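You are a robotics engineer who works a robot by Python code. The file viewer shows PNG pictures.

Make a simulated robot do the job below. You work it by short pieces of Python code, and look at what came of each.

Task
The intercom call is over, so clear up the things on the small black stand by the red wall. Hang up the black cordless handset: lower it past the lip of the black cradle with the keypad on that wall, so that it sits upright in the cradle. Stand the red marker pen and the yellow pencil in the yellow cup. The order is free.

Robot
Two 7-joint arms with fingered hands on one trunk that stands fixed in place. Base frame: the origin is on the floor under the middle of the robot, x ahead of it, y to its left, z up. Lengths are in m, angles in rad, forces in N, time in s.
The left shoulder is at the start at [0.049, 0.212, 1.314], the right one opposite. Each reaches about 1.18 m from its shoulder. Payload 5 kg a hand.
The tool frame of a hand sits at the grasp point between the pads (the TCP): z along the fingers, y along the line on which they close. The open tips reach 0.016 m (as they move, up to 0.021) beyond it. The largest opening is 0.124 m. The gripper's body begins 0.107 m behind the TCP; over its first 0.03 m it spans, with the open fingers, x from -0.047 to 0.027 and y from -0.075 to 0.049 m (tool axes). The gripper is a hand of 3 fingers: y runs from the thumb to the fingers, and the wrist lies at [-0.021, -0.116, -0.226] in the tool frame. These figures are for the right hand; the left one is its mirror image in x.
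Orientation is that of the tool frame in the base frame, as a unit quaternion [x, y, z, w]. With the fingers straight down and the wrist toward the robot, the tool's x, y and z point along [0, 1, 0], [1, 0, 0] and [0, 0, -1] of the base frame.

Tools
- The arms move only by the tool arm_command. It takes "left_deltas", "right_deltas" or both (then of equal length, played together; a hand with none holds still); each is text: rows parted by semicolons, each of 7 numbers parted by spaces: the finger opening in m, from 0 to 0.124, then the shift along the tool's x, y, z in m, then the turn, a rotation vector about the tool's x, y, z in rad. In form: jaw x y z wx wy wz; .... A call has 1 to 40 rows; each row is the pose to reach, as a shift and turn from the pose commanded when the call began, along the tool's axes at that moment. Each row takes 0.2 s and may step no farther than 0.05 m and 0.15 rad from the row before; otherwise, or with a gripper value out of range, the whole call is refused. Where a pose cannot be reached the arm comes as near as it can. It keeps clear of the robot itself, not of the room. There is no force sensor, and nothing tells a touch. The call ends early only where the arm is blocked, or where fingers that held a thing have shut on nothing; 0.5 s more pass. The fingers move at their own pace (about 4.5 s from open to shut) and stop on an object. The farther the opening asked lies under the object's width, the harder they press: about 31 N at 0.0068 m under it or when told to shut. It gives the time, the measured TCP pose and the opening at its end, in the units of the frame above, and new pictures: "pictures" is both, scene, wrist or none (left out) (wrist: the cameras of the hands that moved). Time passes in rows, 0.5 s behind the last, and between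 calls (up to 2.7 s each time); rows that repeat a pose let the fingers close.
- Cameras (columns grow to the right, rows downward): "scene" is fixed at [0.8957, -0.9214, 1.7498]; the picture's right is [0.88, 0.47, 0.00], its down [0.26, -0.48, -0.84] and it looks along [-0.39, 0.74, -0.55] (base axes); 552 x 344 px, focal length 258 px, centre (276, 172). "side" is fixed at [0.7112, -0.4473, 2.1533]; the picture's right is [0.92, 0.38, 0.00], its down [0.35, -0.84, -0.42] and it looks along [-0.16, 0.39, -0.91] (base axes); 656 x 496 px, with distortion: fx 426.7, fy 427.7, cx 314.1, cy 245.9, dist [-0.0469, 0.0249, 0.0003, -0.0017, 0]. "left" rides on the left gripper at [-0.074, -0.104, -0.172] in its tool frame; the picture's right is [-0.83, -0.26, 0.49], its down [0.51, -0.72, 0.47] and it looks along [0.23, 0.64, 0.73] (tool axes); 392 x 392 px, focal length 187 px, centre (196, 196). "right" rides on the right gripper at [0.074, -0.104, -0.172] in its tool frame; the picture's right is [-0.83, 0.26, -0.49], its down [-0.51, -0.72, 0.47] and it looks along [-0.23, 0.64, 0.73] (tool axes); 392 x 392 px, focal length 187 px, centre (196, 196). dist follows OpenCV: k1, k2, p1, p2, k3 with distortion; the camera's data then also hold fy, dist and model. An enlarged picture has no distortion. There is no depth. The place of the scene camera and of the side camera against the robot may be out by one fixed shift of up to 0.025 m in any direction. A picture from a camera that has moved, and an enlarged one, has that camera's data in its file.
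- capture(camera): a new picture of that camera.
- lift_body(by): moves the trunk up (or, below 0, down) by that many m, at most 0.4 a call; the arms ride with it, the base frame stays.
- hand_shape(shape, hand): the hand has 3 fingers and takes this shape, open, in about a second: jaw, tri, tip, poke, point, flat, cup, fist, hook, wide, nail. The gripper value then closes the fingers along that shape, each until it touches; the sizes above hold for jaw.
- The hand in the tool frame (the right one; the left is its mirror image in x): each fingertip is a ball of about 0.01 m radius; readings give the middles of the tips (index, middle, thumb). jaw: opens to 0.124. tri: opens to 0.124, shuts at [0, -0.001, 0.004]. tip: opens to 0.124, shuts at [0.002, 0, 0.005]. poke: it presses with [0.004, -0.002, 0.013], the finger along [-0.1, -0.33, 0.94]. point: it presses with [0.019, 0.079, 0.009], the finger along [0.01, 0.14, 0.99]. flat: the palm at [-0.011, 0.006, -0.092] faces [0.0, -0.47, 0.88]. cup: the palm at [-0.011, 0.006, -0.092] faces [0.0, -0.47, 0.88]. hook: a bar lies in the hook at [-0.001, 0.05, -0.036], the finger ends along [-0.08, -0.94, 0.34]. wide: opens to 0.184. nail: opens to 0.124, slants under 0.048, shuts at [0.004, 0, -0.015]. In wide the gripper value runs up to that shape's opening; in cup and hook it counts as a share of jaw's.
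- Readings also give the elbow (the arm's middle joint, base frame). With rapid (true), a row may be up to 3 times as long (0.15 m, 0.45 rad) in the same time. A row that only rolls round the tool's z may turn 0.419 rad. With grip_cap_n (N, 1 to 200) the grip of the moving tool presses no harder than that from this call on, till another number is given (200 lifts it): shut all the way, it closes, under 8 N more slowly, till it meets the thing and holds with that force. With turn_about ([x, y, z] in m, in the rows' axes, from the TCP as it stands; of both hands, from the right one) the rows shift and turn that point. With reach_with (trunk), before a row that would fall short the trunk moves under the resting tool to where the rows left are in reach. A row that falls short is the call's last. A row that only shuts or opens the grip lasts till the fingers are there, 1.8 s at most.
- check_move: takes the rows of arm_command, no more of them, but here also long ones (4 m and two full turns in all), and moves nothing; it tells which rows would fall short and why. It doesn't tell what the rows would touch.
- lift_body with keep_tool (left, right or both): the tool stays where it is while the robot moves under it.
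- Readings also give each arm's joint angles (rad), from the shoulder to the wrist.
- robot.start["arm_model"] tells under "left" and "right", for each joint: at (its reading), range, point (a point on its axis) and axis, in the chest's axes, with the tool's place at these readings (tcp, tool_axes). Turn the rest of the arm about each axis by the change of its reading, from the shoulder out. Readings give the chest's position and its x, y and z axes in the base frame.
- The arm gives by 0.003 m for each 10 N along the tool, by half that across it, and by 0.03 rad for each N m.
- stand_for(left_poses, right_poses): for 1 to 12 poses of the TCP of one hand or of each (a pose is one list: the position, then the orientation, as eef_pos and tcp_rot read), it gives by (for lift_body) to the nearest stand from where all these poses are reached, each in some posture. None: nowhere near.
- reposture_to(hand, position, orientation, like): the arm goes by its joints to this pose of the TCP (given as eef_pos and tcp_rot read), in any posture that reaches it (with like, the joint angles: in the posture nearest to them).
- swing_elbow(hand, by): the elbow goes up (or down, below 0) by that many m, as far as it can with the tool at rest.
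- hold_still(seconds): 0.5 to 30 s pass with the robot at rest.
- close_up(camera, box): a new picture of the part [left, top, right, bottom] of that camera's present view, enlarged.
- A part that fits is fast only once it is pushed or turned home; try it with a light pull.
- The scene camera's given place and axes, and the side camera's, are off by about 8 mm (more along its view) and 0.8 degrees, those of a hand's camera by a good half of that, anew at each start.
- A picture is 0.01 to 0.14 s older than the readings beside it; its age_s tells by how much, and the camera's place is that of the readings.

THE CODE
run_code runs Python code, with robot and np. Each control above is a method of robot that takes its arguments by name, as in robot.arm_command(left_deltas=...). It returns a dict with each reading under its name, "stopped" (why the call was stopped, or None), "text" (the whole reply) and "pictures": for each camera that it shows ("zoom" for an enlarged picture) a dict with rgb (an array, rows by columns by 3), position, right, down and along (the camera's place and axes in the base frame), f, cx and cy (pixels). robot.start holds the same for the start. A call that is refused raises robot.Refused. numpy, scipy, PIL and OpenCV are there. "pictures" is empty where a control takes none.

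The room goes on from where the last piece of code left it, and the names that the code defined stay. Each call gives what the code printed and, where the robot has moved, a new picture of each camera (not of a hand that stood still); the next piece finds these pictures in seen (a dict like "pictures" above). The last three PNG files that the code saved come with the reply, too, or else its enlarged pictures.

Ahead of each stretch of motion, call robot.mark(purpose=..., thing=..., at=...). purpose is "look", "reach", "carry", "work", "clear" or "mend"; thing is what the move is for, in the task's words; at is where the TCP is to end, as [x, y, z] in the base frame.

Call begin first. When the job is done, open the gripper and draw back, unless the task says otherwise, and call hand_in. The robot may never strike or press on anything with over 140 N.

Request:
begin()

```text
The code runs in /workdir/runs/start0.
t: 0.0
left_eef_pos: [0.3042, 0.0656, 0.798]
left_tcp_rot: [0.654, 0.734, -0.029, 0.18]
left_finger_gap: 0.1239
left_shape: jaw
left_fingertips: [[-0.0102, 0.0708, 0.0032], [0.0155, 0.0714, 0.0055], [0.0002, -0.0719, 0.0026]]
left_joint angles: [-0.595, -0.258, -0.134, 2.51, 0.096, -0.742, -0.066]
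left_elbow: [-0.3033, 0.0851, 1.0096]
right_eef_pos: [0.4324, -0.4181, 1.5775]
right_tcp_rot: [0.707, 0.707, 0.0, 0.0]
right_finger_gap: 0.1235
right_shape: jaw
right_fingertips: [[0.0085, 0.0705, 0.004], [-0.0159, 0.0721, 0.0046], [0.0002, -0.0721, 0.0022]]
right_joint angles: [0.78, 2.217, 0.271, 1.878, -0.96, 1.405, -2.731]
right_elbow: [-0.0507, -0.5871, 1.5965]
trunk travel left (down, up): [-0.501, 0.062]
chest position: [0.0287, 0.0001, 1.3207]
chest axes: [[0.9433, 0.0004, -0.3319], [-0.0004, 1.0, 0.0], [0.3319, 0.0001, 0.9433]]
at 0 s; pictures: scene, right, left, side
```

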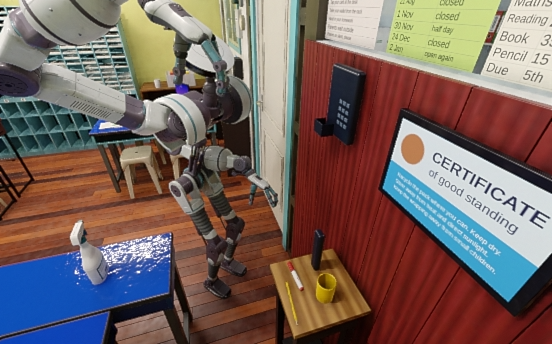

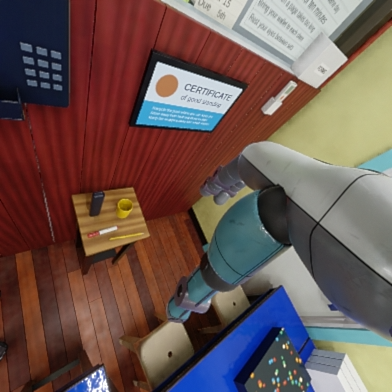

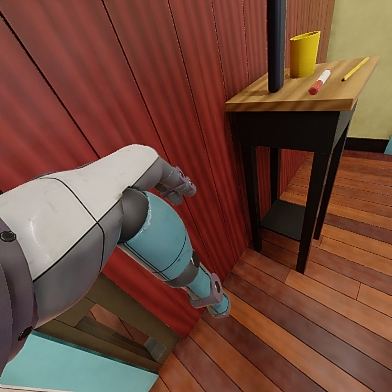

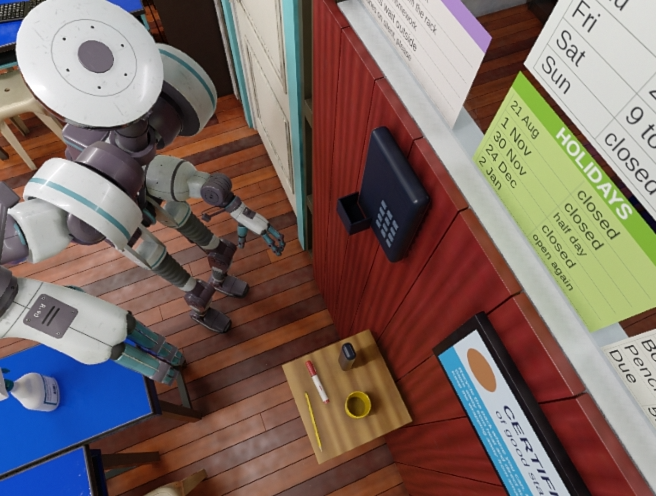

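```python
import json
print(robot.start.keys())
for k,v in robot.start.items():
    if k not in ('pictures','text'): print(k, v)
for k,p in robot.start['pictures'].items():
    print(k, {a:(b if a!='rgb' else b.shape) for a,b in p.items()})
print([m for m in dir(robot) if not m.startswith('_')])
```

```text
dict_keys(['stopped', 'text', 't', 'left_eef_pos', 'left_tcp_rot', 'left_finger_gap', 'left_shape', 'left_fingertips', 'left_joint angles', 'left_elbow', 'right_eef_pos', 'right_tcp_rot', 'right_finger_gap', 'right_shape', 'right_fingertips', 'right_joint angles', 'right_elbow', 'trunk travel left (down, up)', 'chest position', 'chest axes', 'pictures', 'arm_model'])
stopped None
t 0.0
left_eef_pos [0.3042, 0.0656, 0.798]
left_tcp_rot [0.654, 0.734, -0.029, 0.18]
left_finger_gap 0.1239
left_shape jaw
left_fingertips [[-0.0102, 0.0708, 0.0032], [0.0155, 0.0714, 0.0055], [0.0002, -0.0719, 0.0026]]
left_joint angles [-0.595, -0.258, -0.134, 2.51, 0.096, -0.742, -0.066]
left_elbow [-0.3033, 0.0851, 1.0096]
right_eef_pos [0.4324, -0.4181, 1.5775]
right_tcp_rot [0.707, 0.707, 0.0, 0.0]
right_finger_gap 0.1235
right_shape jaw
right_fingertips [[0.0085, 0.0705, 0.004], [-0.0159, 0.0721, 0.0046], [0.0002, -0.0721, 0.0022]]
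right_joint angles [0.78, 2.217, 0.271, 1.878, -0.96, 1.405, -2.731]
right_elbow [-0.0507, -0.5871, 1.5965]
trunk travel left (down, up) [-0.501, 0.062]
chest position [0.0287, 0.0001, 1.3207]
chest axes [[0.9433, 0.0004, -0.3319], [-0.0004, 1.0, 0.0], [0.3319, 0.0001, 0.9433]]
arm_model {'left': {'at': [-0.59516, -0.25813, -0.13491, 2.50996, 0.09547, -0.74142, -0.06615], 'range': [[-1.15192, 2.96706], [-0.40143, 2.56563], [-2.56563, 2.56563], [0.03491, 2.51327], [-2.86234, 2.86234], [-2.00713, 2.00713], [-3.00197, 3.00197]], 'point': [[0.02, 0.1279, 0.0], [0.02, 0.2117, 0.0], [-0.0578, 0.1751, -0.1149], [-0.2092, 0.0849, -0.402], [-0.0644, 0.094, -0.3869], [0.2158, 0.1328, -0.2863], [0.267, 0.1252, -0.3049]], 'axis': [[0.0, -1.0, 0.0], [0.8281, 0.0, -0.5606], [0.542, 0.2553, 0.8007], [0.0304, -0.9581, 0.285], [-0.9333, -0.1292, -0.3351], [-0.0039, -0.9293, 0.3692], [-0.9308, 0.1383, 0.3383]], 'slides': [False, False, False, False, False, False, False], 'tcp': [0.432, 0.0659, -0.4025], 'tool_axes': [[0.028, 0.9499, -0.3112], [0.8512, 0.1406, 0.5057], [0.5241, -0.2791, -0.8046]]}, 'right': {'at': [0.77964, 2.21674, 0.2707, 1.8771, -0.95923, 1.40464, -2.73074], 'range': [[-1.15192, 2.96706], [-0.40143, 2.56563], [-2.56563, 2.56563], [0.03491, 2.51327], [-2.86234, 2.86234], [-2.00713, 2.00713], [-3.00197, 3.00197]], 'point': [[0.02, -0.128, 0.0], [0.02, -0.2117, 0.0], [-0.0408, -0.3263, 0.0614], [-0.1633, -0.588, 0.2346], [-0.0819, -0.5578, 0.3517], [0.1097, -0.4394, 0.5504], [0.1555, -0.4394, 0.5199]], 'axis': [[0.0, -1.0, 0.0], [-0.7111, 0.0, -0.7031], [-0.4232, -0.7985, 0.4281], [-0.7311, 0.58, 0.3592], [0.6378, 0.3943, 0.6616], [-0.2215, 0.9166, -0.3327], [0.833, 0.0005, -0.5533]], 'slides': [False, False, False, False, False, False, False], 'tcp': [0.2938, -0.418, 0.3761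], 'tool_axes': [[-0.0006, 1.0, 0.0], [0.9432, 0.0005, 0.3322], [0.3322, 0.0002, -0.9432]]}}
scene {'position': array([ 0.8957, -0.9214,  1.7498]), 'right': array([0.8827, 0.4699, 0.    ]), 'down': array([ 0.258 , -0.4847, -0.8358]), 'along': array([-0.3927,  0.7378, -0.5491]), 'f': 258.0, 'cx': 276.0, 'cy': 172.0, 'age_s': 0.124, 'rgb': (344, 552, 3)}
right {'position': array([ 0.3291, -0.3447,  1.7492]), 'right': array([ 0.2626, -0.8305,  0.4914]), 'down': array([-0.7202, -0.5075, -0.4729]), 'along': array([ 0.6421, -0.2297, -0.7315]), 'f': 187.2, 'cx': 196.0, 'cy': 196.0, 'age_s': 0.128, 'rgb': (392, 392, 3)}
left {'position': array([0.1697, 0.028 , 0.96  ]), 'right': array([-0.0796, -0.9627, -0.2587]), 'down': array([-0.633 ,  0.2493, -0.7329]), 'along': array([ 0.77  ,  0.1054, -0.6292]), 'f': 187.2, 'cx': 196.0, 'cy': 196.0, 'age_s': 0.114, 'rgb': (392, 392, 3)}
side {'position': array([ 0.7112, -0.4473,  2.1533]), 'right': array([0.9242, 0.3819, 0.    ]), 'down': array([ 0.3463, -0.838 , -0.4217]), 'along': array([-0.1611,  0.3898, -0.9067]), 'f': 426.7, 'cx': 314.1, 'cy': 245.9, 'fy': 427.7, 'dist': array([-0.0469,  0.0249,  0.0003, -0.0017,  0.    ]), 'model': 'radial', 'age_s': 0.121, 'rgb': (496, 656, 3)}
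['Refused', 'start']
at 0 s; pictures: none, as the robot has not moved
```

```python
from PIL import Image
Z={}
def zoom(cam,box,name):
    r=robot.close_up(camera=cam,box=box)
    p=r['pictures']['zoom']; Z[name]=p
    print(name,{a:(b if a!='rgb' else b.shape) for a,b in p.items()})
    Image.fromarray(p['rgb']).save(name+'.png')
    return p
zoom('side',[275,320,425,470],'s_stand')
zoom('scene',[260,220,380,340],'c_stand')
zoom('right',[65,170,165,270],'r_stand')
```

```text
s_stand {'position': array([ 0.7112, -0.4473,  2.1533]), 'right': array([0.9242, 0.3819, 0.    ]), 'down': array([ 0.3463, -0.838 , -0.4217]), 'along': array([-0.1611,  0.3898, -0.9067]), 'f': 1401.9, 'cx': 207.2, 'cy': -243.1, 'age_s': 0.121, 'rgb': (502, 656, 3)}
c_stand {'position': array([ 0.8957, -0.9214,  1.7498]), 'right': array([0.8827, 0.4699, 0.    ]), 'down': array([ 0.258 , -0.4847, -0.8358]), 'along': array([-0.3927,  0.7378, -0.5491]), 'f': 739.7, 'cx': 149.9, 'cy': -137.6, 'age_s': 0.124, 'rgb': (344, 552, 3)}
r_stand {'position': array([ 0.3291, -0.3447,  1.7492]), 'right': array([ 0.2626, -0.8305,  0.4914]), 'down': array([-0.7202, -0.5075, -0.4729]), 'along': array([ 0.6421, -0.2297, -0.7315]), 'f': 733.9, 'cx': 513.5, 'cy': 101.9, 'age_s': 0.128, 'rgb': (392, 392, 3)}
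at 0 s; pictures: s_stand.png, c_stand.png, r_stand.png
```

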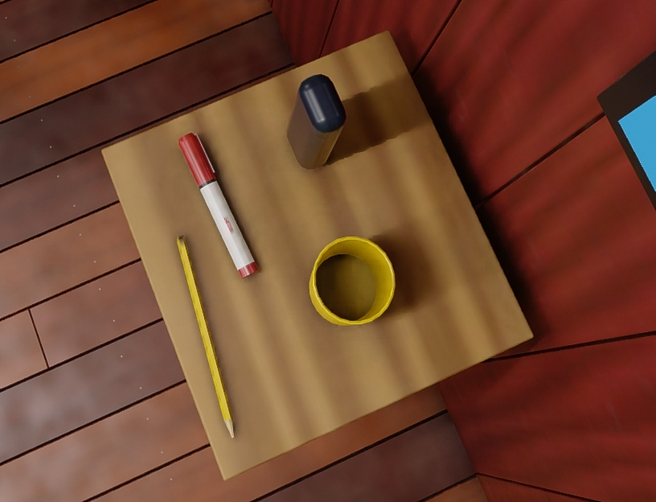

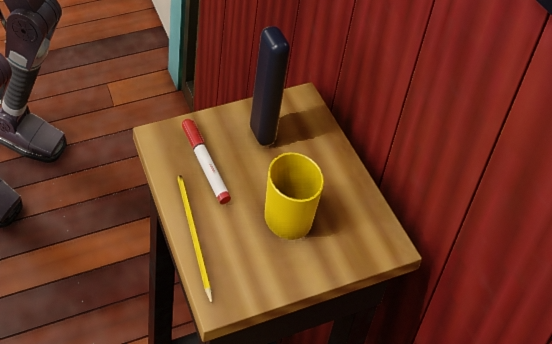

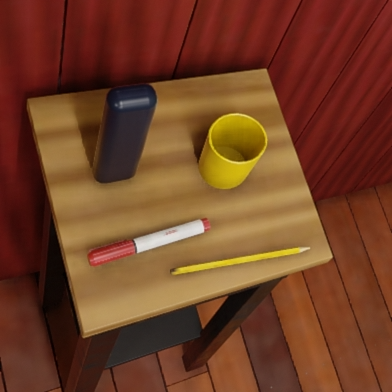

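```python
zoom('side',[315,120,455,270],'s_cradle')
zoom('scene',[295,55,385,155],'c_cradle')
zoom('right',[0,30,100,130],'r_cradle')
```

```text
s_cradle {'position': array([ 0.7112, -0.4473,  2.1533]), 'right': array([0.9242, 0.3819, 0.    ]), 'down': array([ 0.3463, -0.838 , -0.4217]), 'along': array([-0.1611,  0.3898, -0.9067]), 'f': 1417.1, 'cx': 89.9, 'cy': 421.3, 'age_s': 0.121, 'rgb': (502, 656, 3)}
c_cradle {'position': array([ 0.8957, -0.9214,  1.7498]), 'right': array([0.8827, 0.4699, 0.    ]), 'down': array([ 0.258 , -0.4847, -0.8358]), 'along': array([-0.3927,  0.7378, -0.5491]), 'f': 887.6, 'cx': 55.8, 'cy': 402.5, 'age_s': 0.124, 'rgb': (344, 552, 3)}
r_cradle {'position': array([ 0.3291, -0.3447,  1.7492]), 'right': array([ 0.2626, -0.8305,  0.4914]), 'down': array([-0.7202, -0.5075, -0.4729]), 'along': array([ 0.6421, -0.2297, -0.7315]), 'f': 733.9, 'cx': 768.3, 'cy': 650.7, 'age_s': 0.128, 'rgb': (392, 392, 3)}
at 0 s; pictures: s_cradle.png, c_cradle.png, r_cradle.png
```

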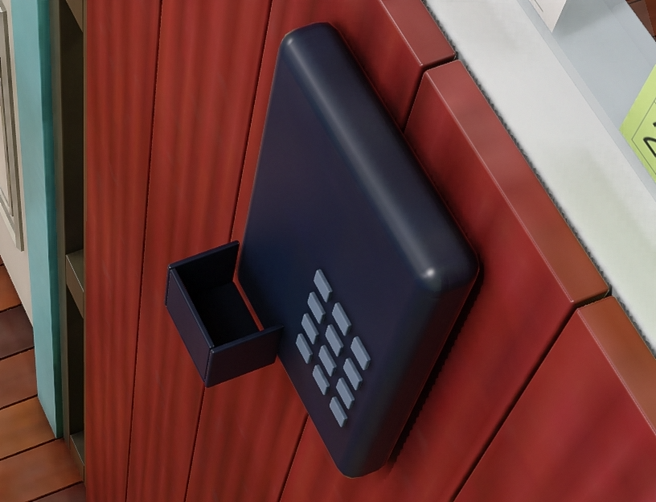

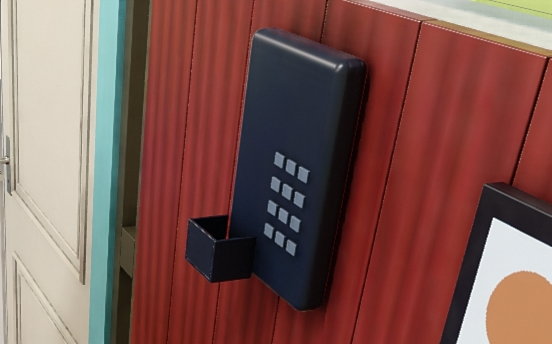

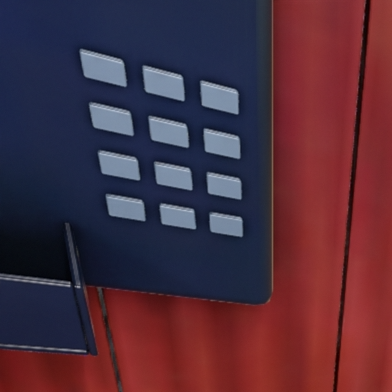

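```python
zoom('left',[220,0,390,170],'l_stand')
zoom('side',[315,175,395,255],'s_pocket')
zoom('scene',[300,100,360,155],'c_pocket')
```

```text
l_stand {'position': array([0.1697, 0.028 , 0.96  ]), 'right': array([-0.0796, -0.9627, -0.2587]), 'down': array([-0.633 ,  0.2493, -0.7329]), 'along': array([ 0.77  ,  0.1054, -0.6292]), 'f': 431.7, 'cx': -55.3, 'cy': 452.0, 'age_s': 0.114, 'rgb': (392, 392, 3)}
s_pocket {'position': array([ 0.7112, -0.4473,  2.1533]), 'right': array([0.9242, 0.3819, 0.    ]), 'down': array([ 0.3463, -0.838 , -0.4217]), 'along': array([-0.1611,  0.3898, -0.9067]), 'f': 2675.2, 'cx': 70.6, 'cy': 444.7, 'age_s': 0.121, 'rgb': (502, 656, 3)}
c_pocket {'position': array([ 0.8957, -0.9214,  1.7498]), 'right': array([0.8827, 0.4699, 0.    ]), 'down': array([ 0.258 , -0.4847, -0.8358]), 'along': array([-0.3927,  0.7378, -0.5491]), 'f': 1613.9, 'cx': -61.7, 'cy': 450.3, 'age_s': 0.124, 'rgb': (344, 552, 3)}
at 0 s; pictures: l_stand.png, s_pocket.png, c_pocket.png
```

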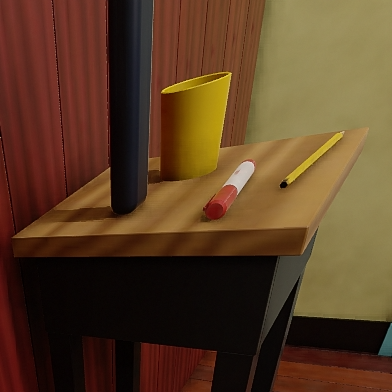

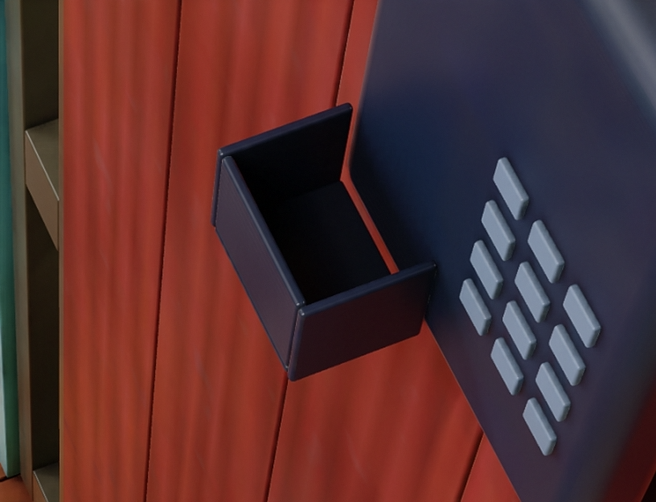

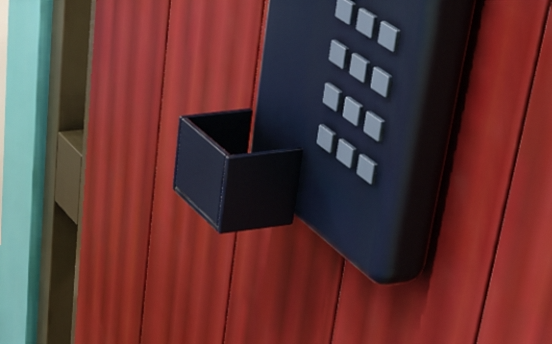

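```python
from scipy.spatial.transform import Rotation as R
from scipy.optimize import least_squares
np.set_printoptions(precision=4,suppress=True,linewidth=160)
def camR(p): 
    M=np.array([p['right'],p['down'],p['along']]).T
    U,_,Vt=np.linalg.svd(M); return U@Vt
def ray(p,uv):
    d=camR(p)@np.array([(uv[0]-p['cx'])/p['f'],(uv[1]-p['cy'])/p.get('fy',p['f']),1.0])
    return np.array(p['position']),d/np.linalg.norm(d)
def tri(obs):
    A=np.zeros((3,3));b=np.zeros(3);rs=[]
    for n,uv in obs:
        o,d=ray(Z[n] if isinstance(n,str) else n,uv);P=np.eye(3)-np.outer(d,d);A+=P;b+=P@o;rs.append((o,P))
    x=np.linalg.solve(A,b)
    return x,[round(float(np.linalg.norm(P@(x-o))),4) for o,P in rs]
OBS={
'A':[('s_stand',(102,150)),('c_stand',(134,128)),('r_stand',(83,333)),('l_stand',(308,228))],
'B':[('s_stand',(388,31)),('c_stand',(311,82)),('r_stand',(27,99)),('l_stand',(13,237))],
'C':[('s_stand',(533,337)),('c_stand',(421,259)),('r_stand',(267,69))],
'D':[('s_stand',(225,480)),('c_stand',(205,336)),('r_stand',(333,257)),('l_stand',(368,127))],
'ptip':[('s_stand',(233,438)),('c_stand',(212,303)),('r_stand',(311,248)),('l_stand',(344,131))],
'pend':[('s_stand',(181,237)),('c_stand',(180,176)),('r_stand',(172,271)),('l_stand',(283,185))],
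'mcap':[('s_stand',(187,135)),('c_stand',(186,121)),('r_stand',(89,258)),('l_stand',(213,211))],
'mend':[('s_stand',(250,274)),('c_stand',(225,200)),('r_stand',(212,224)),('l_stand',(249,164))],
'k11':[('s_pocket',(510,188)),('c_cradle',(278.5,160)),('r_cradle',(103,68))],
'k13':[('s_pocket',(581,316)),('c_pocket',(388,37)),('r_cradle',(219.5,98))],
'k41':[('s_pocket',(474,307)),('c_pocket',(325,138)),('r_cradle',(125.5,208))],
'k43':[('s_pocket',(539,427)),('c_pocket',(366,170)),('r_cradle',(226,225))],
'lipR':[('s_pocket',(301,310)),('c_pocket',(227,156))],
'lipL':[('s_pocket',(220,152)),('c_pocket',(181,116))],
'backR':[('s_pocket',(436,265)),('c_pocket',(302,150)),('r_cradle',(68,223))],
'backL':[('s_pocket',(350,104)),('c_pocket',(252,109))],
'botR':[('s_pocket',(292,380)),('c_pocket',(220,233)),('r_cradle',(96,355))],
'htop':[('s_stand',(322,101)),('c_stand',(275,36)),('r_stand',(132,95))],
'cuprim':[('s_stand',(355,279)),('c_stand',(296,176)),('r_stand',(237.5,138))],
}
for k,o in OBS.items(): print(k,*tri(o))
```

```text
A [ 0.5378 -0.2768  0.7876] [0.0049, 0.0158, 0.0137, 0.0068]
B [ 0.7491 -0.0657  0.7911] [0.0035, 0.0145, 0.0144, 0.004]
C [ 0.967  -0.2763  0.7774] [0.006, 0.01, 0.0153]
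D [ 0.7537 -0.4922  0.787 ] [0.007, 0.0173, 0.0143, 0.0084]
ptip [ 0.7471 -0.4583  0.7937] [0.0065, 0.0156, 0.0138, 0.0072]
pend [ 0.6382 -0.321   0.7936] [0.005, 0.0156, 0.0137, 0.0066]
mcap [ 0.6075 -0.2354  0.7999] [0.0042, 0.0167, 0.0141, 0.0062]
mend [ 0.7099 -0.3293  0.8015] [0.0052, 0.0153, 0.0119, 0.0064]
k11 [ 0.6762 -0.018   1.4598] [0.0024, 0.0033, 0.0051]
k13 [ 0.7098 -0.05    1.4588] [0.0029, 0.003, 0.0054]
k41 [ 0.6764 -0.0178  1.3835] [0.0025, 0.0043, 0.0064]
k43 [ 0.7099 -0.0498  1.3823] [0.0029, 0.0043, 0.0068]
lipR [ 0.6218 -0.0327  1.3627] [0.0012, 0.0012]
lipL [0.5746 0.0138 1.3632] [0.0014, 0.0014]
backR [0.659  0.0019 1.3659] [0.0023, 0.0051, 0.0071]
backL [0.6094 0.05   1.3618] [0.0011, 0.0011]
botR [ 0.6245 -0.0329  1.3173] [0.0023, 0.0057, 0.0076]
htop [ 0.7133 -0.1966  0.9937] [0.0043, 0.0092, 0.0132]
cuprim [ 0.7937 -0.3017  0.8694] [0.0049, 0.0099, 0.0144]
at 0 s; pictures: none, as the robot has not moved
```

```python
def proj(p,X):
    v=camR(p).T@(np.asarray(X)-p['position'])
    return np.array([p['cx']+p['f']*v[0]/v[2],p['cy']+p.get('fy',p['f'])*v[1]/v[2]])
S=robot.start
def tips(S,h):
    Rm=R.from_quat(S[h+'_tcp_rot']).as_matrix()
    return [np.array(S[h+'_eef_pos'])+Rm@np.array(t) for t in S[h+'_fingertips']]
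import cv2
def show(name,pts,out=None,scale=2,cam=None,gamma=1.0):
    p=cam or Z[name]
    im=p['rgb'].copy()
    if gamma!=1: im=(255*(im/255.)**gamma).astype(np.uint8)
    im=cv2.resize(im,None,fx=scale,fy=scale,interpolation=cv2.INTER_CUBIC)
    for X in pts:
        u=proj(p,X); cv2.circle(im,(int(round(u[0]*scale)),int(round(u[1]*scale))),2,(0,255,0),-1)
    Image.fromarray(im).save((out or name)+'.png')
zoom('side',[215,195,300,280],'s_lh'); show('s_lh',tips(S,'left'),scale=1)
zoom('scene',[235,165,295,225],'c_lh'); show('c_lh',tips(S,'left'),scale=1.5)
zoom('scene',[160,45,240,110],'c_rh'); show('c_rh',tips(S,'right'),scale=1.5)
for n,h in (('s_lh','left'),('c_lh','left'),('c_rh','right')): print(n,[proj(Z[n],t) for t in tips(S,h)])
```

```text
s_lh {'position': array([ 0.7112, -0.4473,  2.1533]), 'right': array([0.9242, 0.3819, 0.    ]), 'down': array([ 0.3463, -0.838 , -0.4217]), 'along': array([-0.1611,  0.3898, -0.9067]), 'f': 2517.6, 'cx': 662.3, 'cy': 300.4, 'age_s': 0.121, 'rgb': (502, 656, 3)}
c_lh {'position': array([ 0.8957, -0.9214,  1.7498]), 'right': array([0.8827, 0.4699, 0.    ]), 'down': array([ 0.258 , -0.4847, -0.8358]), 'along': array([-0.3927,  0.7378, -0.5491]), 'f': 1479.4, 'cx': 339.1, 'cy': 40.1, 'age_s': 0.124, 'rgb': (344, 552, 3)}
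c_rh {'position': array([ 0.8957, -0.9214,  1.7498]), 'right': array([0.8827, 0.4699, 0.    ]), 'down': array([ 0.258 , -0.4847, -0.8358]), 'along': array([-0.3927,  0.7378, -0.5491]), 'f': 1365.6, 'cx': 678.2, 'cy': 672.1, 'age_s': 0.124, 'rgb': (344, 552, 3)}
s_lh [array([464.5411, 334.2599]), array([480.917 , 306.4703]), array([249.8925, 288.4595])]
c_lh [array([342.6108, 215.23  ]), array([352.9957, 208.8125]), array([217.1825, 202.1444])]
c_rh [array([447.391 , 233.1706]), array([417.9783, 248.516 ]), array([202.474 , 195.7638])]
at 0 s; pictures: s_lh.png, c_lh.png, c_rh.png
```

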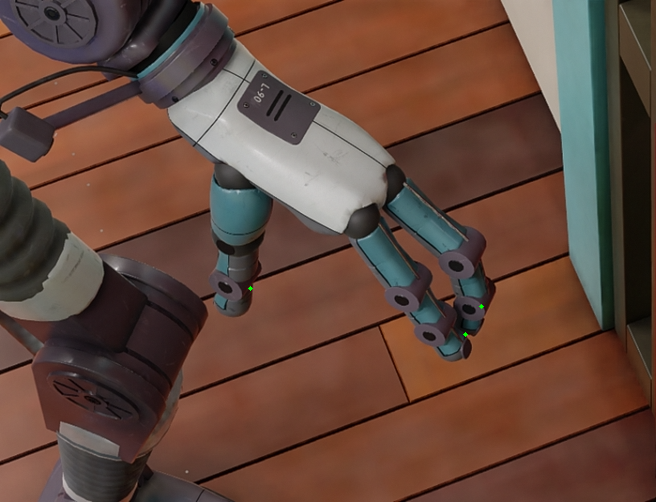

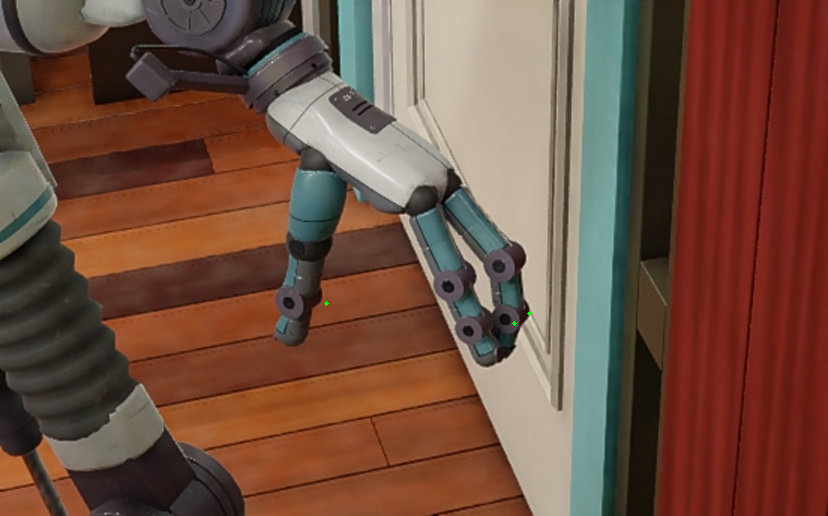

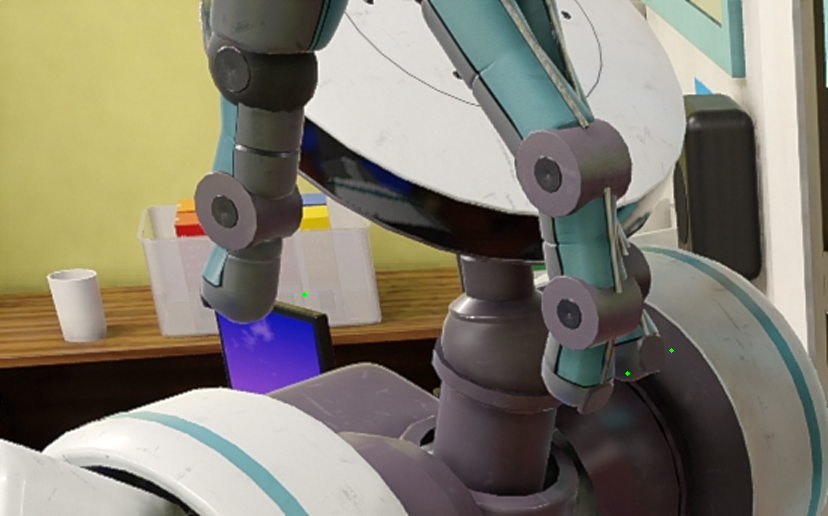

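```python
zoom('side',[130,320,215,405],'s_rh'); show('s_rh',tips(S,'right'),scale=1)
print([proj(Z['s_rh'],t) for t in tips(S,'right')])
zoom('right',[140,150,330,340],'r_f'); show('r_f',tips(S,'right'),scale=2)
zoom('left',[110,150,290,330],'l_f'); show('l_f',tips(S,'left'),scale=2)
```

```text
s_rh {'position': array([ 0.7112, -0.4473,  2.1533]), 'right': array([0.9242, 0.3819, 0.    ]), 'down': array([ 0.3463, -0.838 , -0.4217]), 'along': array([-0.1611,  0.3898, -0.9067]), 'f': 2479.9, 'cx': 1156.9, 'cy': -431.0, 'age_s': 0.121, 'rgb': (502, 656, 3)}
[array([387.3513, 177.3568]), array([340.3547, 280.6249]), array([-154.4129,  -22.1232])]
r_f {'position': array([ 0.3291, -0.3447,  1.7492]), 'right': array([ 0.2626, -0.8305,  0.4914]), 'down': array([-0.7202, -0.5075, -0.4729]), 'along': array([ 0.6421, -0.2297, -0.7315]), 'f': 386.3, 'cx': 115.5, 'cy': 94.9, 'age_s': 0.128, 'rgb': (392, 392, 3)}
l_f {'position': array([0.1697, 0.028 , 0.96  ]), 'right': array([-0.0796, -0.9627, -0.2587]), 'down': array([-0.633 ,  0.2493, -0.7329]), 'along': array([ 0.77  ,  0.1054, -0.6292]), 'f': 407.7, 'cx': 187.3, 'cy': 100.2, 'age_s': 0.114, 'rgb': (392, 392, 3)}
at 0 s; pictures: s_rh.png, r_f.png, l_f.png
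```

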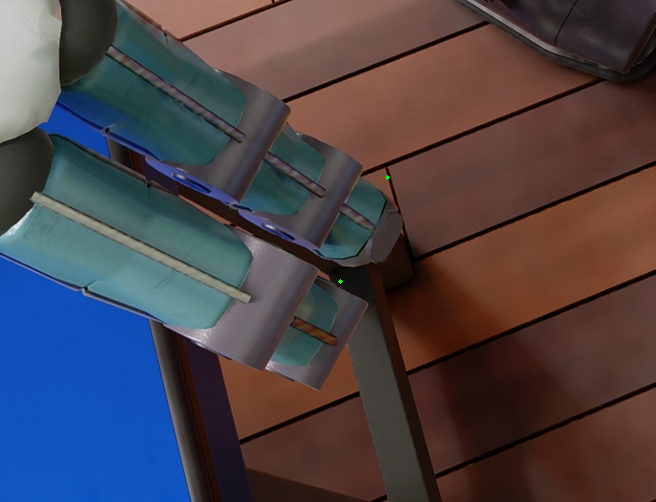

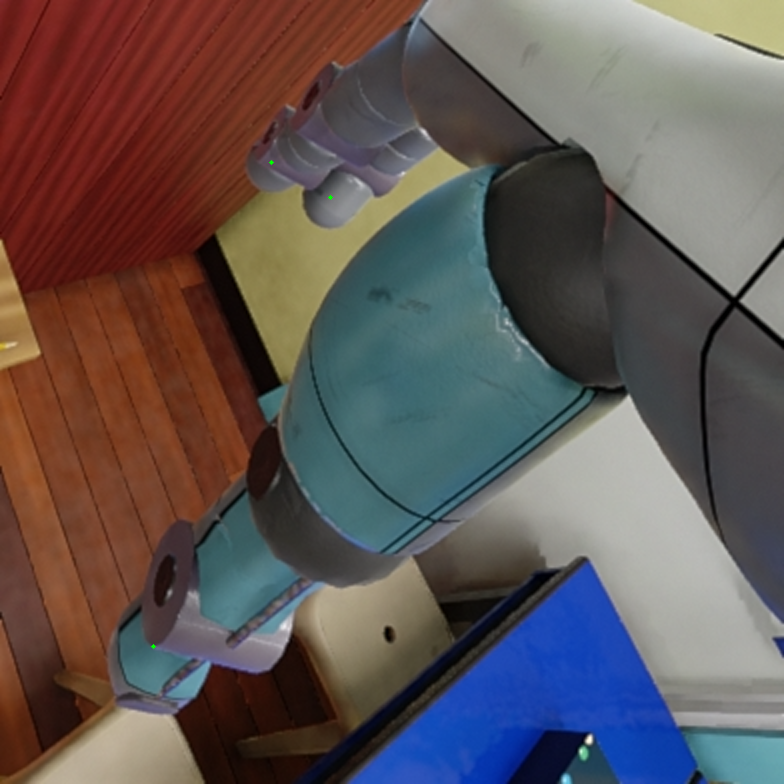

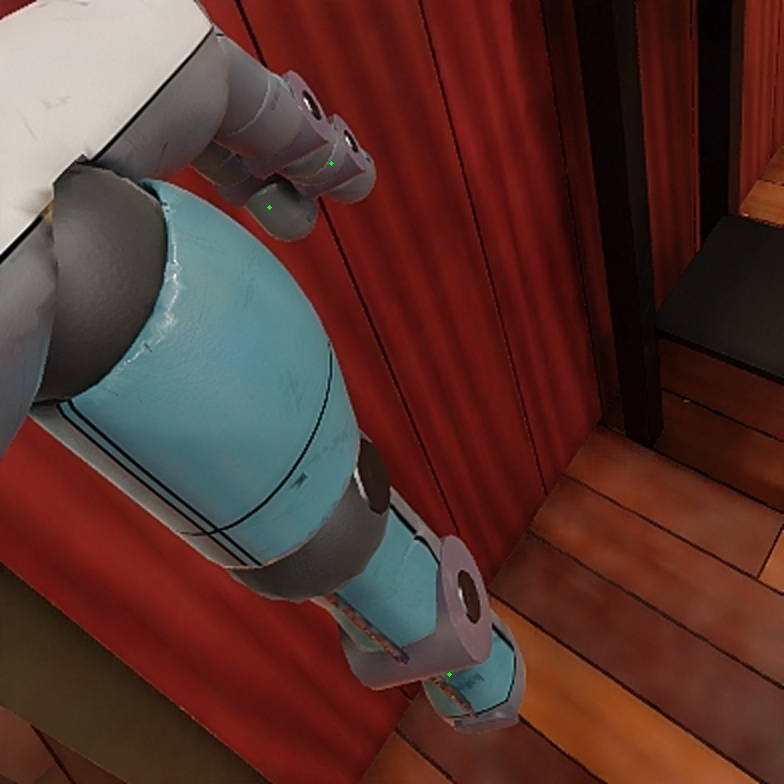

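```python
CAMOF={'s':'side','c':'scene','r':'right','l':'left'}
CI={'side':0,'scene':1,'right':2,'left':3}
def camname(n): return CAMOF[n[0]]
tl=tips(S,'left');tr=tips(S,'right')
KNOWN=[('s_lh',(453,347),tl[0]),('s_lh',(470,320),tl[1]),('s_lh',(233,301),tl[2]),
('c_lh',(324,234.7),tl[0]),('c_lh',(334,228.7),tl[1]),('c_lh',(194,221.3),tl[2]),
('c_rh',(414.7,233.3),tr[0]),('c_rh',(382.7,251.3),tr[1]),('c_rh',(163.3,195.3),tr[2]),
('s_rh',(352,222),tr[0]),
('r_f',(136,83.5),tr[0]),('r_f',(166.5,100),tr[1]),('r_f',(78.5,330),tr[2]),
('l_f',(175,88),tl[0]),('l_f',(143.5,106),tl[1]),('l_f',(236.5,336.5),tl[2])]
CORR=np.zeros(27)
def corrected(n,c=None,p=None):
    c=CORR if c is None else c
    p=Z[n] if p is None else p; i=CI[camname(n)]
    Rm=camR(p); pos=np.array(p['position'])+Rm@c[6*i:6*i+3]
    if i<2: pos=pos+c[24:27]
    Rn=Rm@R.from_rotvec(c[6*i+3:6*i+6]).as_matrix()
    q=dict(p);q.update(position=pos,right=Rn[:,0],down=Rn[:,1],along=Rn[:,2]);return q
def projfast(q,X):
    d=np.asarray(X)-q['position'];z=d@q['along']
    return np.array([q['cx']+q['f']*(d@q['right'])/z,q['cy']+q.get('fy',q['f'])*(d@q['down'])/z]),z
LOOSE={'htop':3,'mcap':2,'mend':2,'cuprim':1.5,'backR':2,'botR':2}
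def extra(P):
    r=[]
    for a,b in (('A','B'),('A','C'),('A','D'),('k11','k13'),('k41','k43'),('lipR','lipL'),('lipR','backL')): r.append((P[a][2]-P[b][2])/0.0007)
    for a,b in (('k11','k41'),('k13','k43')): r+=list((P[a][:2]-P[b][:2])/0.0005)
    return r
def BA(verbose=True):
    global CORR,PTS
    keys=list(OBS);x0=np.concatenate([CORR]+[tri([(corrected(n),uv) for n,uv in OBS[k]])[0] for k in keys])
    names=set(n for k in keys for n,_ in OBS[k])|set(k[0] for k in KNOWN)
    def res(x,pr=False):
        c=x[:27];P={k:x[27+3*i:30+3*i] for i,k in enumerate(keys)}
        C={n:corrected(n,c) for n in names};r=[]
        for k in keys:
            for n,uv in OBS[k]:
                u,z=projfast(C[n],P[k]);s=max(1.0,C[n]['f']/1200)*LOOSE.get(k,1);r+=list((u-uv)/s)
                if pr and np.linalg.norm((u-uv)/s)>1.8: print('  res',k,n,u-uv)
        for n,uv,X in KNOWN:
            u,z=projfast(C[n],X);s=0.002*C[n]['f']/z;r+=list((u-uv)/s)
            if pr: print('  known',n,(u-uv)*z/C[n]['f']*1000)
        for i in range(4):
            k=1 if i<2 else .55
            r+=list(c[6*i:6*i+3]/(np.array([.006,.006,.009])*k));r+=list(c[6*i+3:6*i+6]/(0.011*k))
        r+=list(c[24:27]/0.012)
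        r+=extra(P)
        return np.array(r)
    s=least_squares(res,x0,x_scale=0.01)
    if verbose: res(s.x,True)
    CORR=s.x[:27];PTS={k:s.x[27+3*i:30+3*i] for i,k in enumerate(keys)}
    cov=np.linalg.inv(s.jac.T@s.jac);sd=np.sqrt(np.diag(cov))
    print('cost',s.cost);print(CORR[:24].reshape(4,6),CORR[24:])
    for i,k in enumerate(keys): print(k,PTS[k],sd[27+3*i:30+3*i])
BA()
```

```text
res D c_stand [-0.1484 -1.8422]
  known s_lh [-1.1048 -0.0162]
  known s_lh [-1.3165 -0.6496]
  known s_lh [ 1.5095 -0.752 ]
  known c_lh [-0.8123  0.3448]
  known c_lh [-0.1446 -0.3377]
  known c_lh [ 1.2095 -0.4794]
  known c_rh [0.368  0.4243]
  known c_rh [ 0.4791 -0.5716]
  known c_rh [-1.4849 -0.7711]
  known s_rh [-0.2148 -0.566 ]
  known r_f [0.2784 0.2644]
  known r_f [-0.6197  0.7758]
  known r_f [-0.1537 -2.1029]
  known l_f [-0.5806 -1.3831]
  known l_f [0.1164 0.6524]
  known l_f [-0.5713 -0.7641]
cost 21.894961866747693
[[ 0.0014  0.0032 -0.0026 -0.0005  0.0022 -0.0034]
 [-0.0001 -0.0032  0.0147  0.0059  0.01   -0.0043]
 [-0.0012 -0.0031 -0.0017 -0.0052  0.002  -0.0047]
 [-0.0049 -0.0036 -0.0064 -0.0043 -0.0014 -0.0003]] [-0.0035  0.0149 -0.0051]
A [ 0.5387 -0.2679  0.799 ] [0.0014 0.0013 0.0018]
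B [ 0.7489 -0.0585  0.7995] [0.0015 0.0017 0.0018]
C [ 0.9605 -0.2691  0.7992] [0.0021 0.0023 0.0019]
D [ 0.7511 -0.4803  0.7989] [0.0021 0.0018 0.002 ]
ptip [ 0.7447 -0.447   0.8053] [0.002  0.0017 0.0022]
pend [ 0.6382 -0.3117  0.8041] [0.0016 0.0014 0.0019]
mcap [ 0.6083 -0.2271  0.8101] [0.0018 0.0017 0.0023]
mend [ 0.7087 -0.3197  0.8123] [0.002  0.0019 0.0025]
k11 [ 0.678  -0.0119  1.4611] [0.0015 0.002  0.0012]
k13 [ 0.7107 -0.0444  1.4609] [0.0016 0.0019 0.0012]
k41 [ 0.6779 -0.0119  1.386 ] [0.0015 0.0019 0.0014]
k43 [ 0.7107 -0.0444  1.3858] [0.0016 0.0019 0.0014]
lipR [ 0.6252 -0.0258  1.3698] [0.0014 0.0019 0.0014]
lipL [0.579  0.0203 1.3699] [0.0014 0.0021 0.0014]
backR [0.6606 0.0078 1.3688] [0.0016 0.0022 0.0019]
backL [0.6132 0.0552 1.3696] [0.0015 0.0022 0.0014]
botR [ 0.6265 -0.0269  1.3208] [0.0015 0.002  0.002 ]
htop [ 0.7131 -0.1907  1.008 ] [0.0024 0.0027 0.0053]
cuprim [ 0.7911 -0.2944  0.8898] [0.002  0.002  0.0034]
at 0 s; pictures: none, as the robot has not moved
```

```python
U=np.array([1,1,0])/2**.5;V=np.array([-1,1,0])/2**.5;W=np.array([0,0,1.])
UVW=np.array([U,V,W]).T
for k,x in PTS.items(): print(k,UVW.T@x)
def big(name,scale=2,gamma=0.6):
    im=(255*(Z[name]['rgb']/255.)**gamma).astype(np.uint8)
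    Image.fromarray(cv2.resize(im,None,fx=scale,fy=scale,interpolation=cv2.INTER_CUBIC)).save(name+'.png')
zoom('side',[300,325,385,410],'s_hs');big('s_hs',1.5)
zoom('scene',[290,220,348,278],'c_hs');big('c_hs',2)
zoom('right',[70,175,136,241],'r_hs');big('r_hs',2)
```

```text
A [ 0.1915 -0.5704  0.799 ]
B [ 0.4881 -0.5709  0.7995]
C [ 0.4889 -0.8694  0.7992]
D [ 0.1915 -0.8708  0.7989]
ptip [ 0.2105 -0.8427  0.8053]
pend [ 0.2309 -0.6716  0.8041]
mcap [ 0.2695 -0.5907  0.8101]
mend [ 0.2751 -0.7271  0.8123]
k11 [ 0.471  -0.4878  1.4611]
k13 [ 0.4712 -0.534   1.4609]
k41 [ 0.4709 -0.4878  1.386 ]
k43 [ 0.4712 -0.534   1.3858]
lipR [ 0.4238 -0.4604  1.3698]
lipL [ 0.4238 -0.3951  1.3699]
backR [ 0.4726 -0.4616  1.3688]
backL [ 0.4726 -0.3946  1.3696]
botR [ 0.424  -0.4621  1.3208]
htop [ 0.3694 -0.639   1.008 ]
cuprim [ 0.3513 -0.7676  0.8898]
s_hs {'position': array([ 0.7112, -0.4473,  2.1533]), 'right': array([0.9242, 0.3819, 0.    ]), 'down': array([ 0.3463, -0.838 , -0.4217]), 'along': array([-0.1611,  0.3898, -0.9067]), 'f': 2489.8, 'cx': 160.2, 'cy': -461.0, 'age_s': 0.121, 'rgb': (502, 656, 3)}
c_hs {'position': array([ 0.8957, -0.9214,  1.7498]), 'right': array([0.8827, 0.4699, 0.    ]), 'down': array([ 0.258 , -0.4847, -0.8358]), 'along': array([-0.3927,  0.7378, -0.5491]), 'f': 1530.4, 'cx': 21.0, 'cy': -284.7, 'age_s': 0.124, 'rgb': (344, 552, 3)}
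r_hs {'position': array([ 0.3291, -0.3447,  1.7492]), 'right': array([ 0.2626, -0.8305,  0.4914]), 'down': array([-0.7202, -0.5075, -0.4729]), 'along': array([ 0.6421, -0.2297, -0.7315]), 'f': 1111.9, 'cx': 748.4, 'cy': 124.7, 'age_s': 0.128, 'rgb': (392, 392, 3)}
at 0 s; pictures: s_hs.png, c_hs.png, r_hs.png
```

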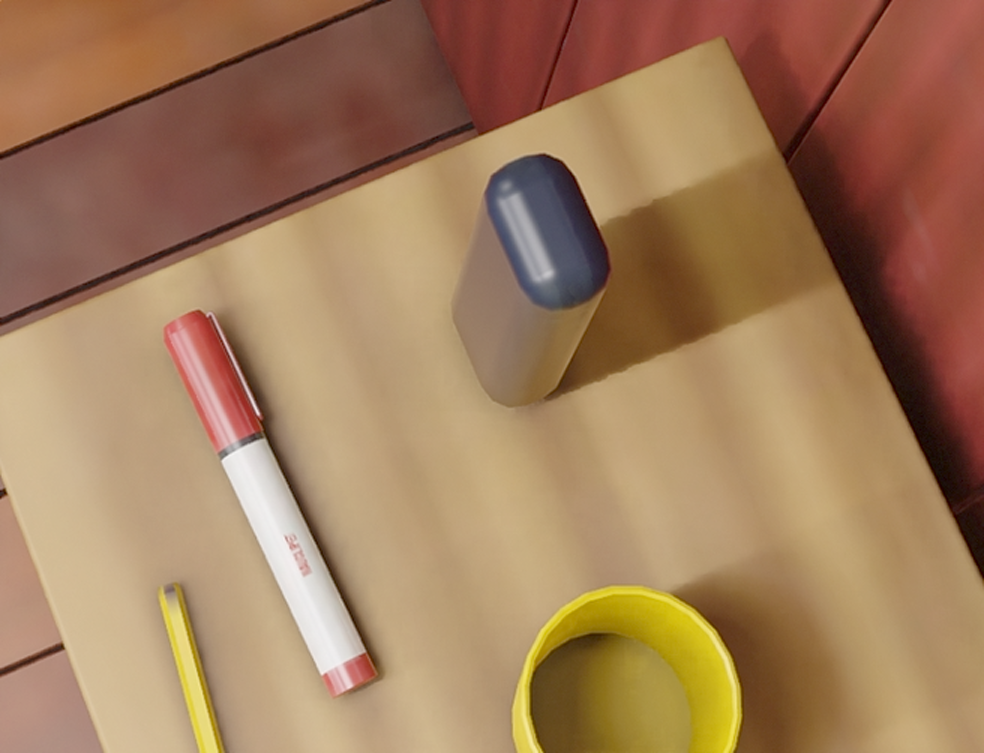

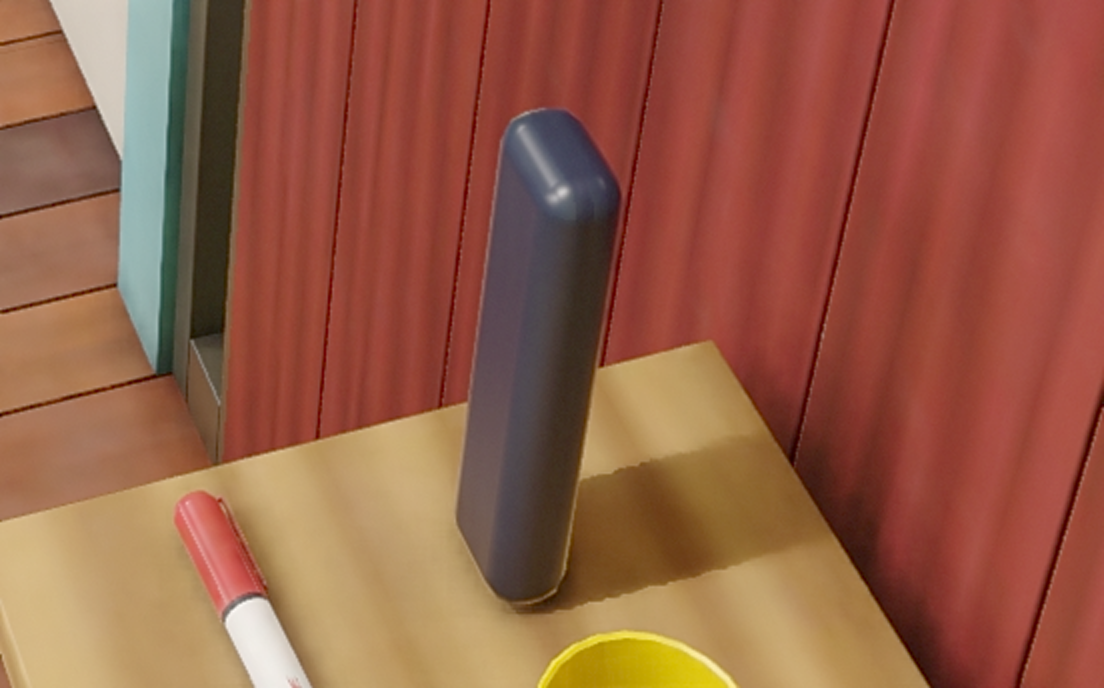

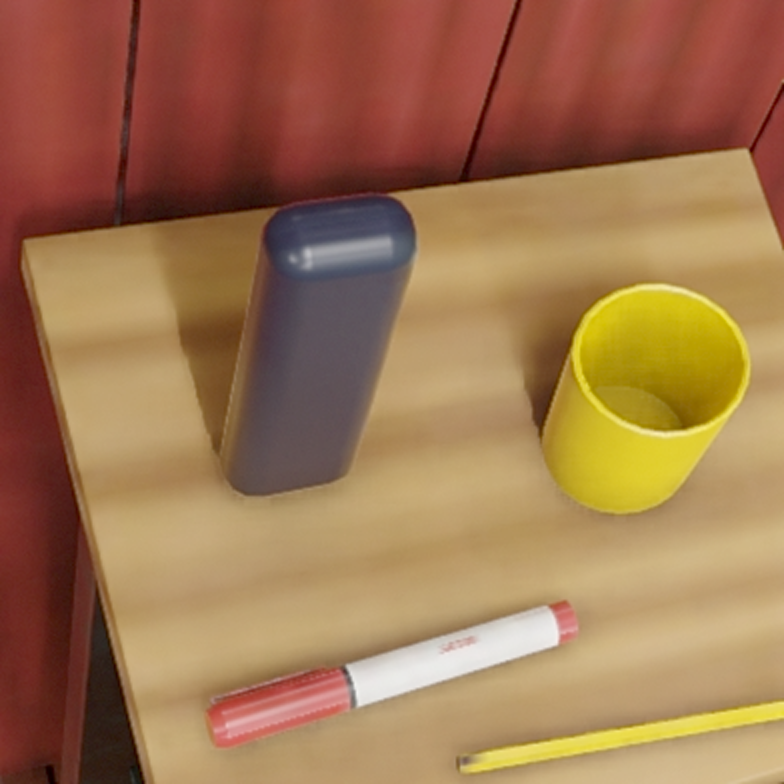

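```python
def uvw(x): return UVW.T@np.asarray(x)
def xyz(u,v=None,w=None): return UVW@np.array(u if v is None else [u,v,w],float)
sil=[('s_hs',1.5,[(541,154),(562,161),(590,213),(608,255),(609,278),(601,297),(556,390),(515,406),(493,400),(470,360),(452,315),(468,250),(486,190),(495,172)]),
('c_hs',2,[(545,109),(572,115),(600,155),(620,195),(600,340),(567,565),(525,604),(497,595),(457,528),(480,330),(503,135),(515,117)]),
('r_hs',2,[(330,198),(385,195),(408,210),(417,245),(385,355),(350,470),(290,490),(247,495),(223,465),(243,350),(263,238),(278,210)]),
('l_stand',1,[(108,10),(110,110),(111,200),(153,10),(150,100),(147,190),(123,214)])]
from scipy.optimize import minimize_scalar
def raybox(o,d,c,Rm,h,r):
    o=Rm.T@(o-c);d=Rm.T@d
    def f(t):
        q=np.abs(o+t*d)-(h-r);return np.linalg.norm(np.maximum(q,0))+min(q.max(),0)-r
    return minimize_scalar(f,bounds=(0,2.5),method='bounded',options={'xatol':1e-7}).fun
rays=[ray(corrected(n),np.array(uv)/s) for n,s,l in sil for uv in l]
ZT=0.7995
def res(x):
    Rm=UVW@R.from_euler('z',x[2]).as_matrix()
    return [raybox(o,d,xyz(x[0],x[1],ZT+x[5]/2),Rm,x[3:6]/2,x[6]) for o,d in rays]
s=least_squares(res,[.37,-.639,0,.03,.05,.21,.01],diff_step=1e-4,x_scale=[.01,.01,.1,.01,.01,.01,.01])
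print(s.x,np.round(np.array(s.fun)*1000,1));HS=s.x
# cup rim
rim=[('r_hs',2,[(655,284),(715,305),(749,365),(725,418),(668,436),(600,412),(572,352),(597,302)]),
('s_hs',1.5,[(635,586),(700,615),(741,700),(560,612),(528,670)]),('s_stand',1,[(355,321),(386,308),(320,300)]),('c_hs',2,[(625,631),(690,646),(560,655)]),('c_stand',1,[(300,201),(324,181),(268,172)]),('l_stand',1,[(161,92),(231,73),(195,77),(198,88)])]
rr=[ray(corrected(n),np.array(uv)/s) for n,s,l in rim for uv in l]
th=np.linspace(0,2*np.pi,3000)
def res2(x):
    C=xyz(x[0],x[1],x[2])+x[3]*np.c_[np.cos(th),np.sin(th),0*th]
    return [np.linalg.norm(np.cross(C-o,d),axis=1).min() for o,d in rr]
s=least_squares(res2,[.351,-.767,.89,.038],diff_step=1e-4);print(s.x,np.round(np.array(s.fun)*1000,1));CUP=s.x
def onz(n,uv,z,s=1):
    o,d=ray(corrected(n),np.array(uv)/s);return o+d*(z-o[2])/d[2]
print('marker')
for uv in [(164,330),(205,312),(222,457),(263,438),(323,676),(366,654),(333,696),(377,677),(183,315),(356,690)]: print(uv,uvw(onz('s_hs',uv,.809,1.5)))
for uv in [(208,727),(578,620),(350,665),(357,706),(552,604),(558,643)]: print(uv,uvw(onz('r_hs',uv,.809,2)))
print('pencil')
for uv in [(159,592),(180,587),(169,583),(198,750),(221,750)]: print(uv,uvw(onz('s_hs',uv,.8035,1.5)))
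zoom('side',[285,380,370,465],'s_pen');big('s_pen',1.5,1)
zoom('left',[295,45,380,110],'l_pen');big('l_pen',2,1)
big('s_pocket',2,.45)
```

```text
[ 0.3703 -0.6402  0.0088  0.0296  0.048   0.2116  0.0135] [-0.1  0.2 -0.6 -0.6  0.1  0.3  1.1 -0.1  0.5  0.2  0.2  0.1  0.2  0.2 -0.1 -0.  -0.7 -0.7 -0.1  0.9 -0.2 -0.5  0.2 -0.4  0.7  0.9  0.3  0.  -0.3 -0.6 -0.4
  0.  -0.9 -0.3 -0.5 -0.6 -0.3  0.4  0.5 -0.   0.3  0.   0.  -0.  -1.3]
[ 0.3508 -0.7675  0.8904  0.0345] [0.  0.2 0.2 0.7 0.1 0.5 0.3 0.4 0.6 0.4 0.3 0.7 1.  1.2 0.2 0.7 0.  0.  0.2 0.2 0.4 1.2 0.2 0.4 1.7 1.5]
marker
(164, 330) [ 0.2605 -0.5919  0.809 ]
(205, 312) [ 0.2762 -0.5917  0.809 ]
(222, 457) [ 0.263  -0.6395  0.809 ]
(263, 438) [ 0.2786 -0.639   0.809 ]
(323, 676) [ 0.2675 -0.7186  0.809 ]
(366, 654) [ 0.2837 -0.7177  0.809 ]
(333, 696) [ 0.2681 -0.7257  0.809 ]
(377, 677) [ 0.2842 -0.7259  0.809 ]
(183, 315) [ 0.2686 -0.5897  0.809 ]
(356, 690) [ 0.276 -0.727  0.809]
(208, 727) [ 0.2691 -0.5905  0.809 ]
(578, 620) [ 0.2752 -0.7284  0.809 ]
(350, 665) [ 0.2796 -0.6422  0.809 ]
(357, 706) [ 0.2627 -0.6408  0.809 ]
(552, 604) [ 0.2846 -0.7204  0.809 ]
(558, 643) [ 0.2676 -0.7183  0.809 ]
pencil
(159, 592) [ 0.2264 -0.6718  0.8035]
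(180, 587) [ 0.2337 -0.6731  0.8035]
(169, 583) [ 0.2307 -0.6704  0.8035]
(198, 750) [ 0.2197 -0.7238  0.8035]
(221, 750) [ 0.2268 -0.7268  0.8035]
s_pen {'position': array([ 0.7112, -0.4473,  2.1533]), 'right': array([0.9242, 0.3819, 0.    ]), 'down': array([ 0.3463, -0.838 , -0.4217]), 'along': array([-0.1611,  0.3898, -0.9067]), 'f': 2467.6, 'cx': 248.1, 'cy': -776.8, 'age_s': 0.121, 'rgb': (502, 656, 3)}
l_pen {'position': array([0.1697, 0.028 , 0.96  ]), 'right': array([-0.0796, -0.9627, -0.2587]), 'down': array([-0.633 ,  0.2493, -0.7329]), 'along': array([ 0.77  ,  0.1054, -0.6292]), 'f': 863.4, 'cx': -456.6, 'cy': 742.5, 'age_s': 0.114, 'rgb': (392, 392, 3)}
at 0 s; pictures: s_pen.png, l_pen.png, s_pocket.png
```

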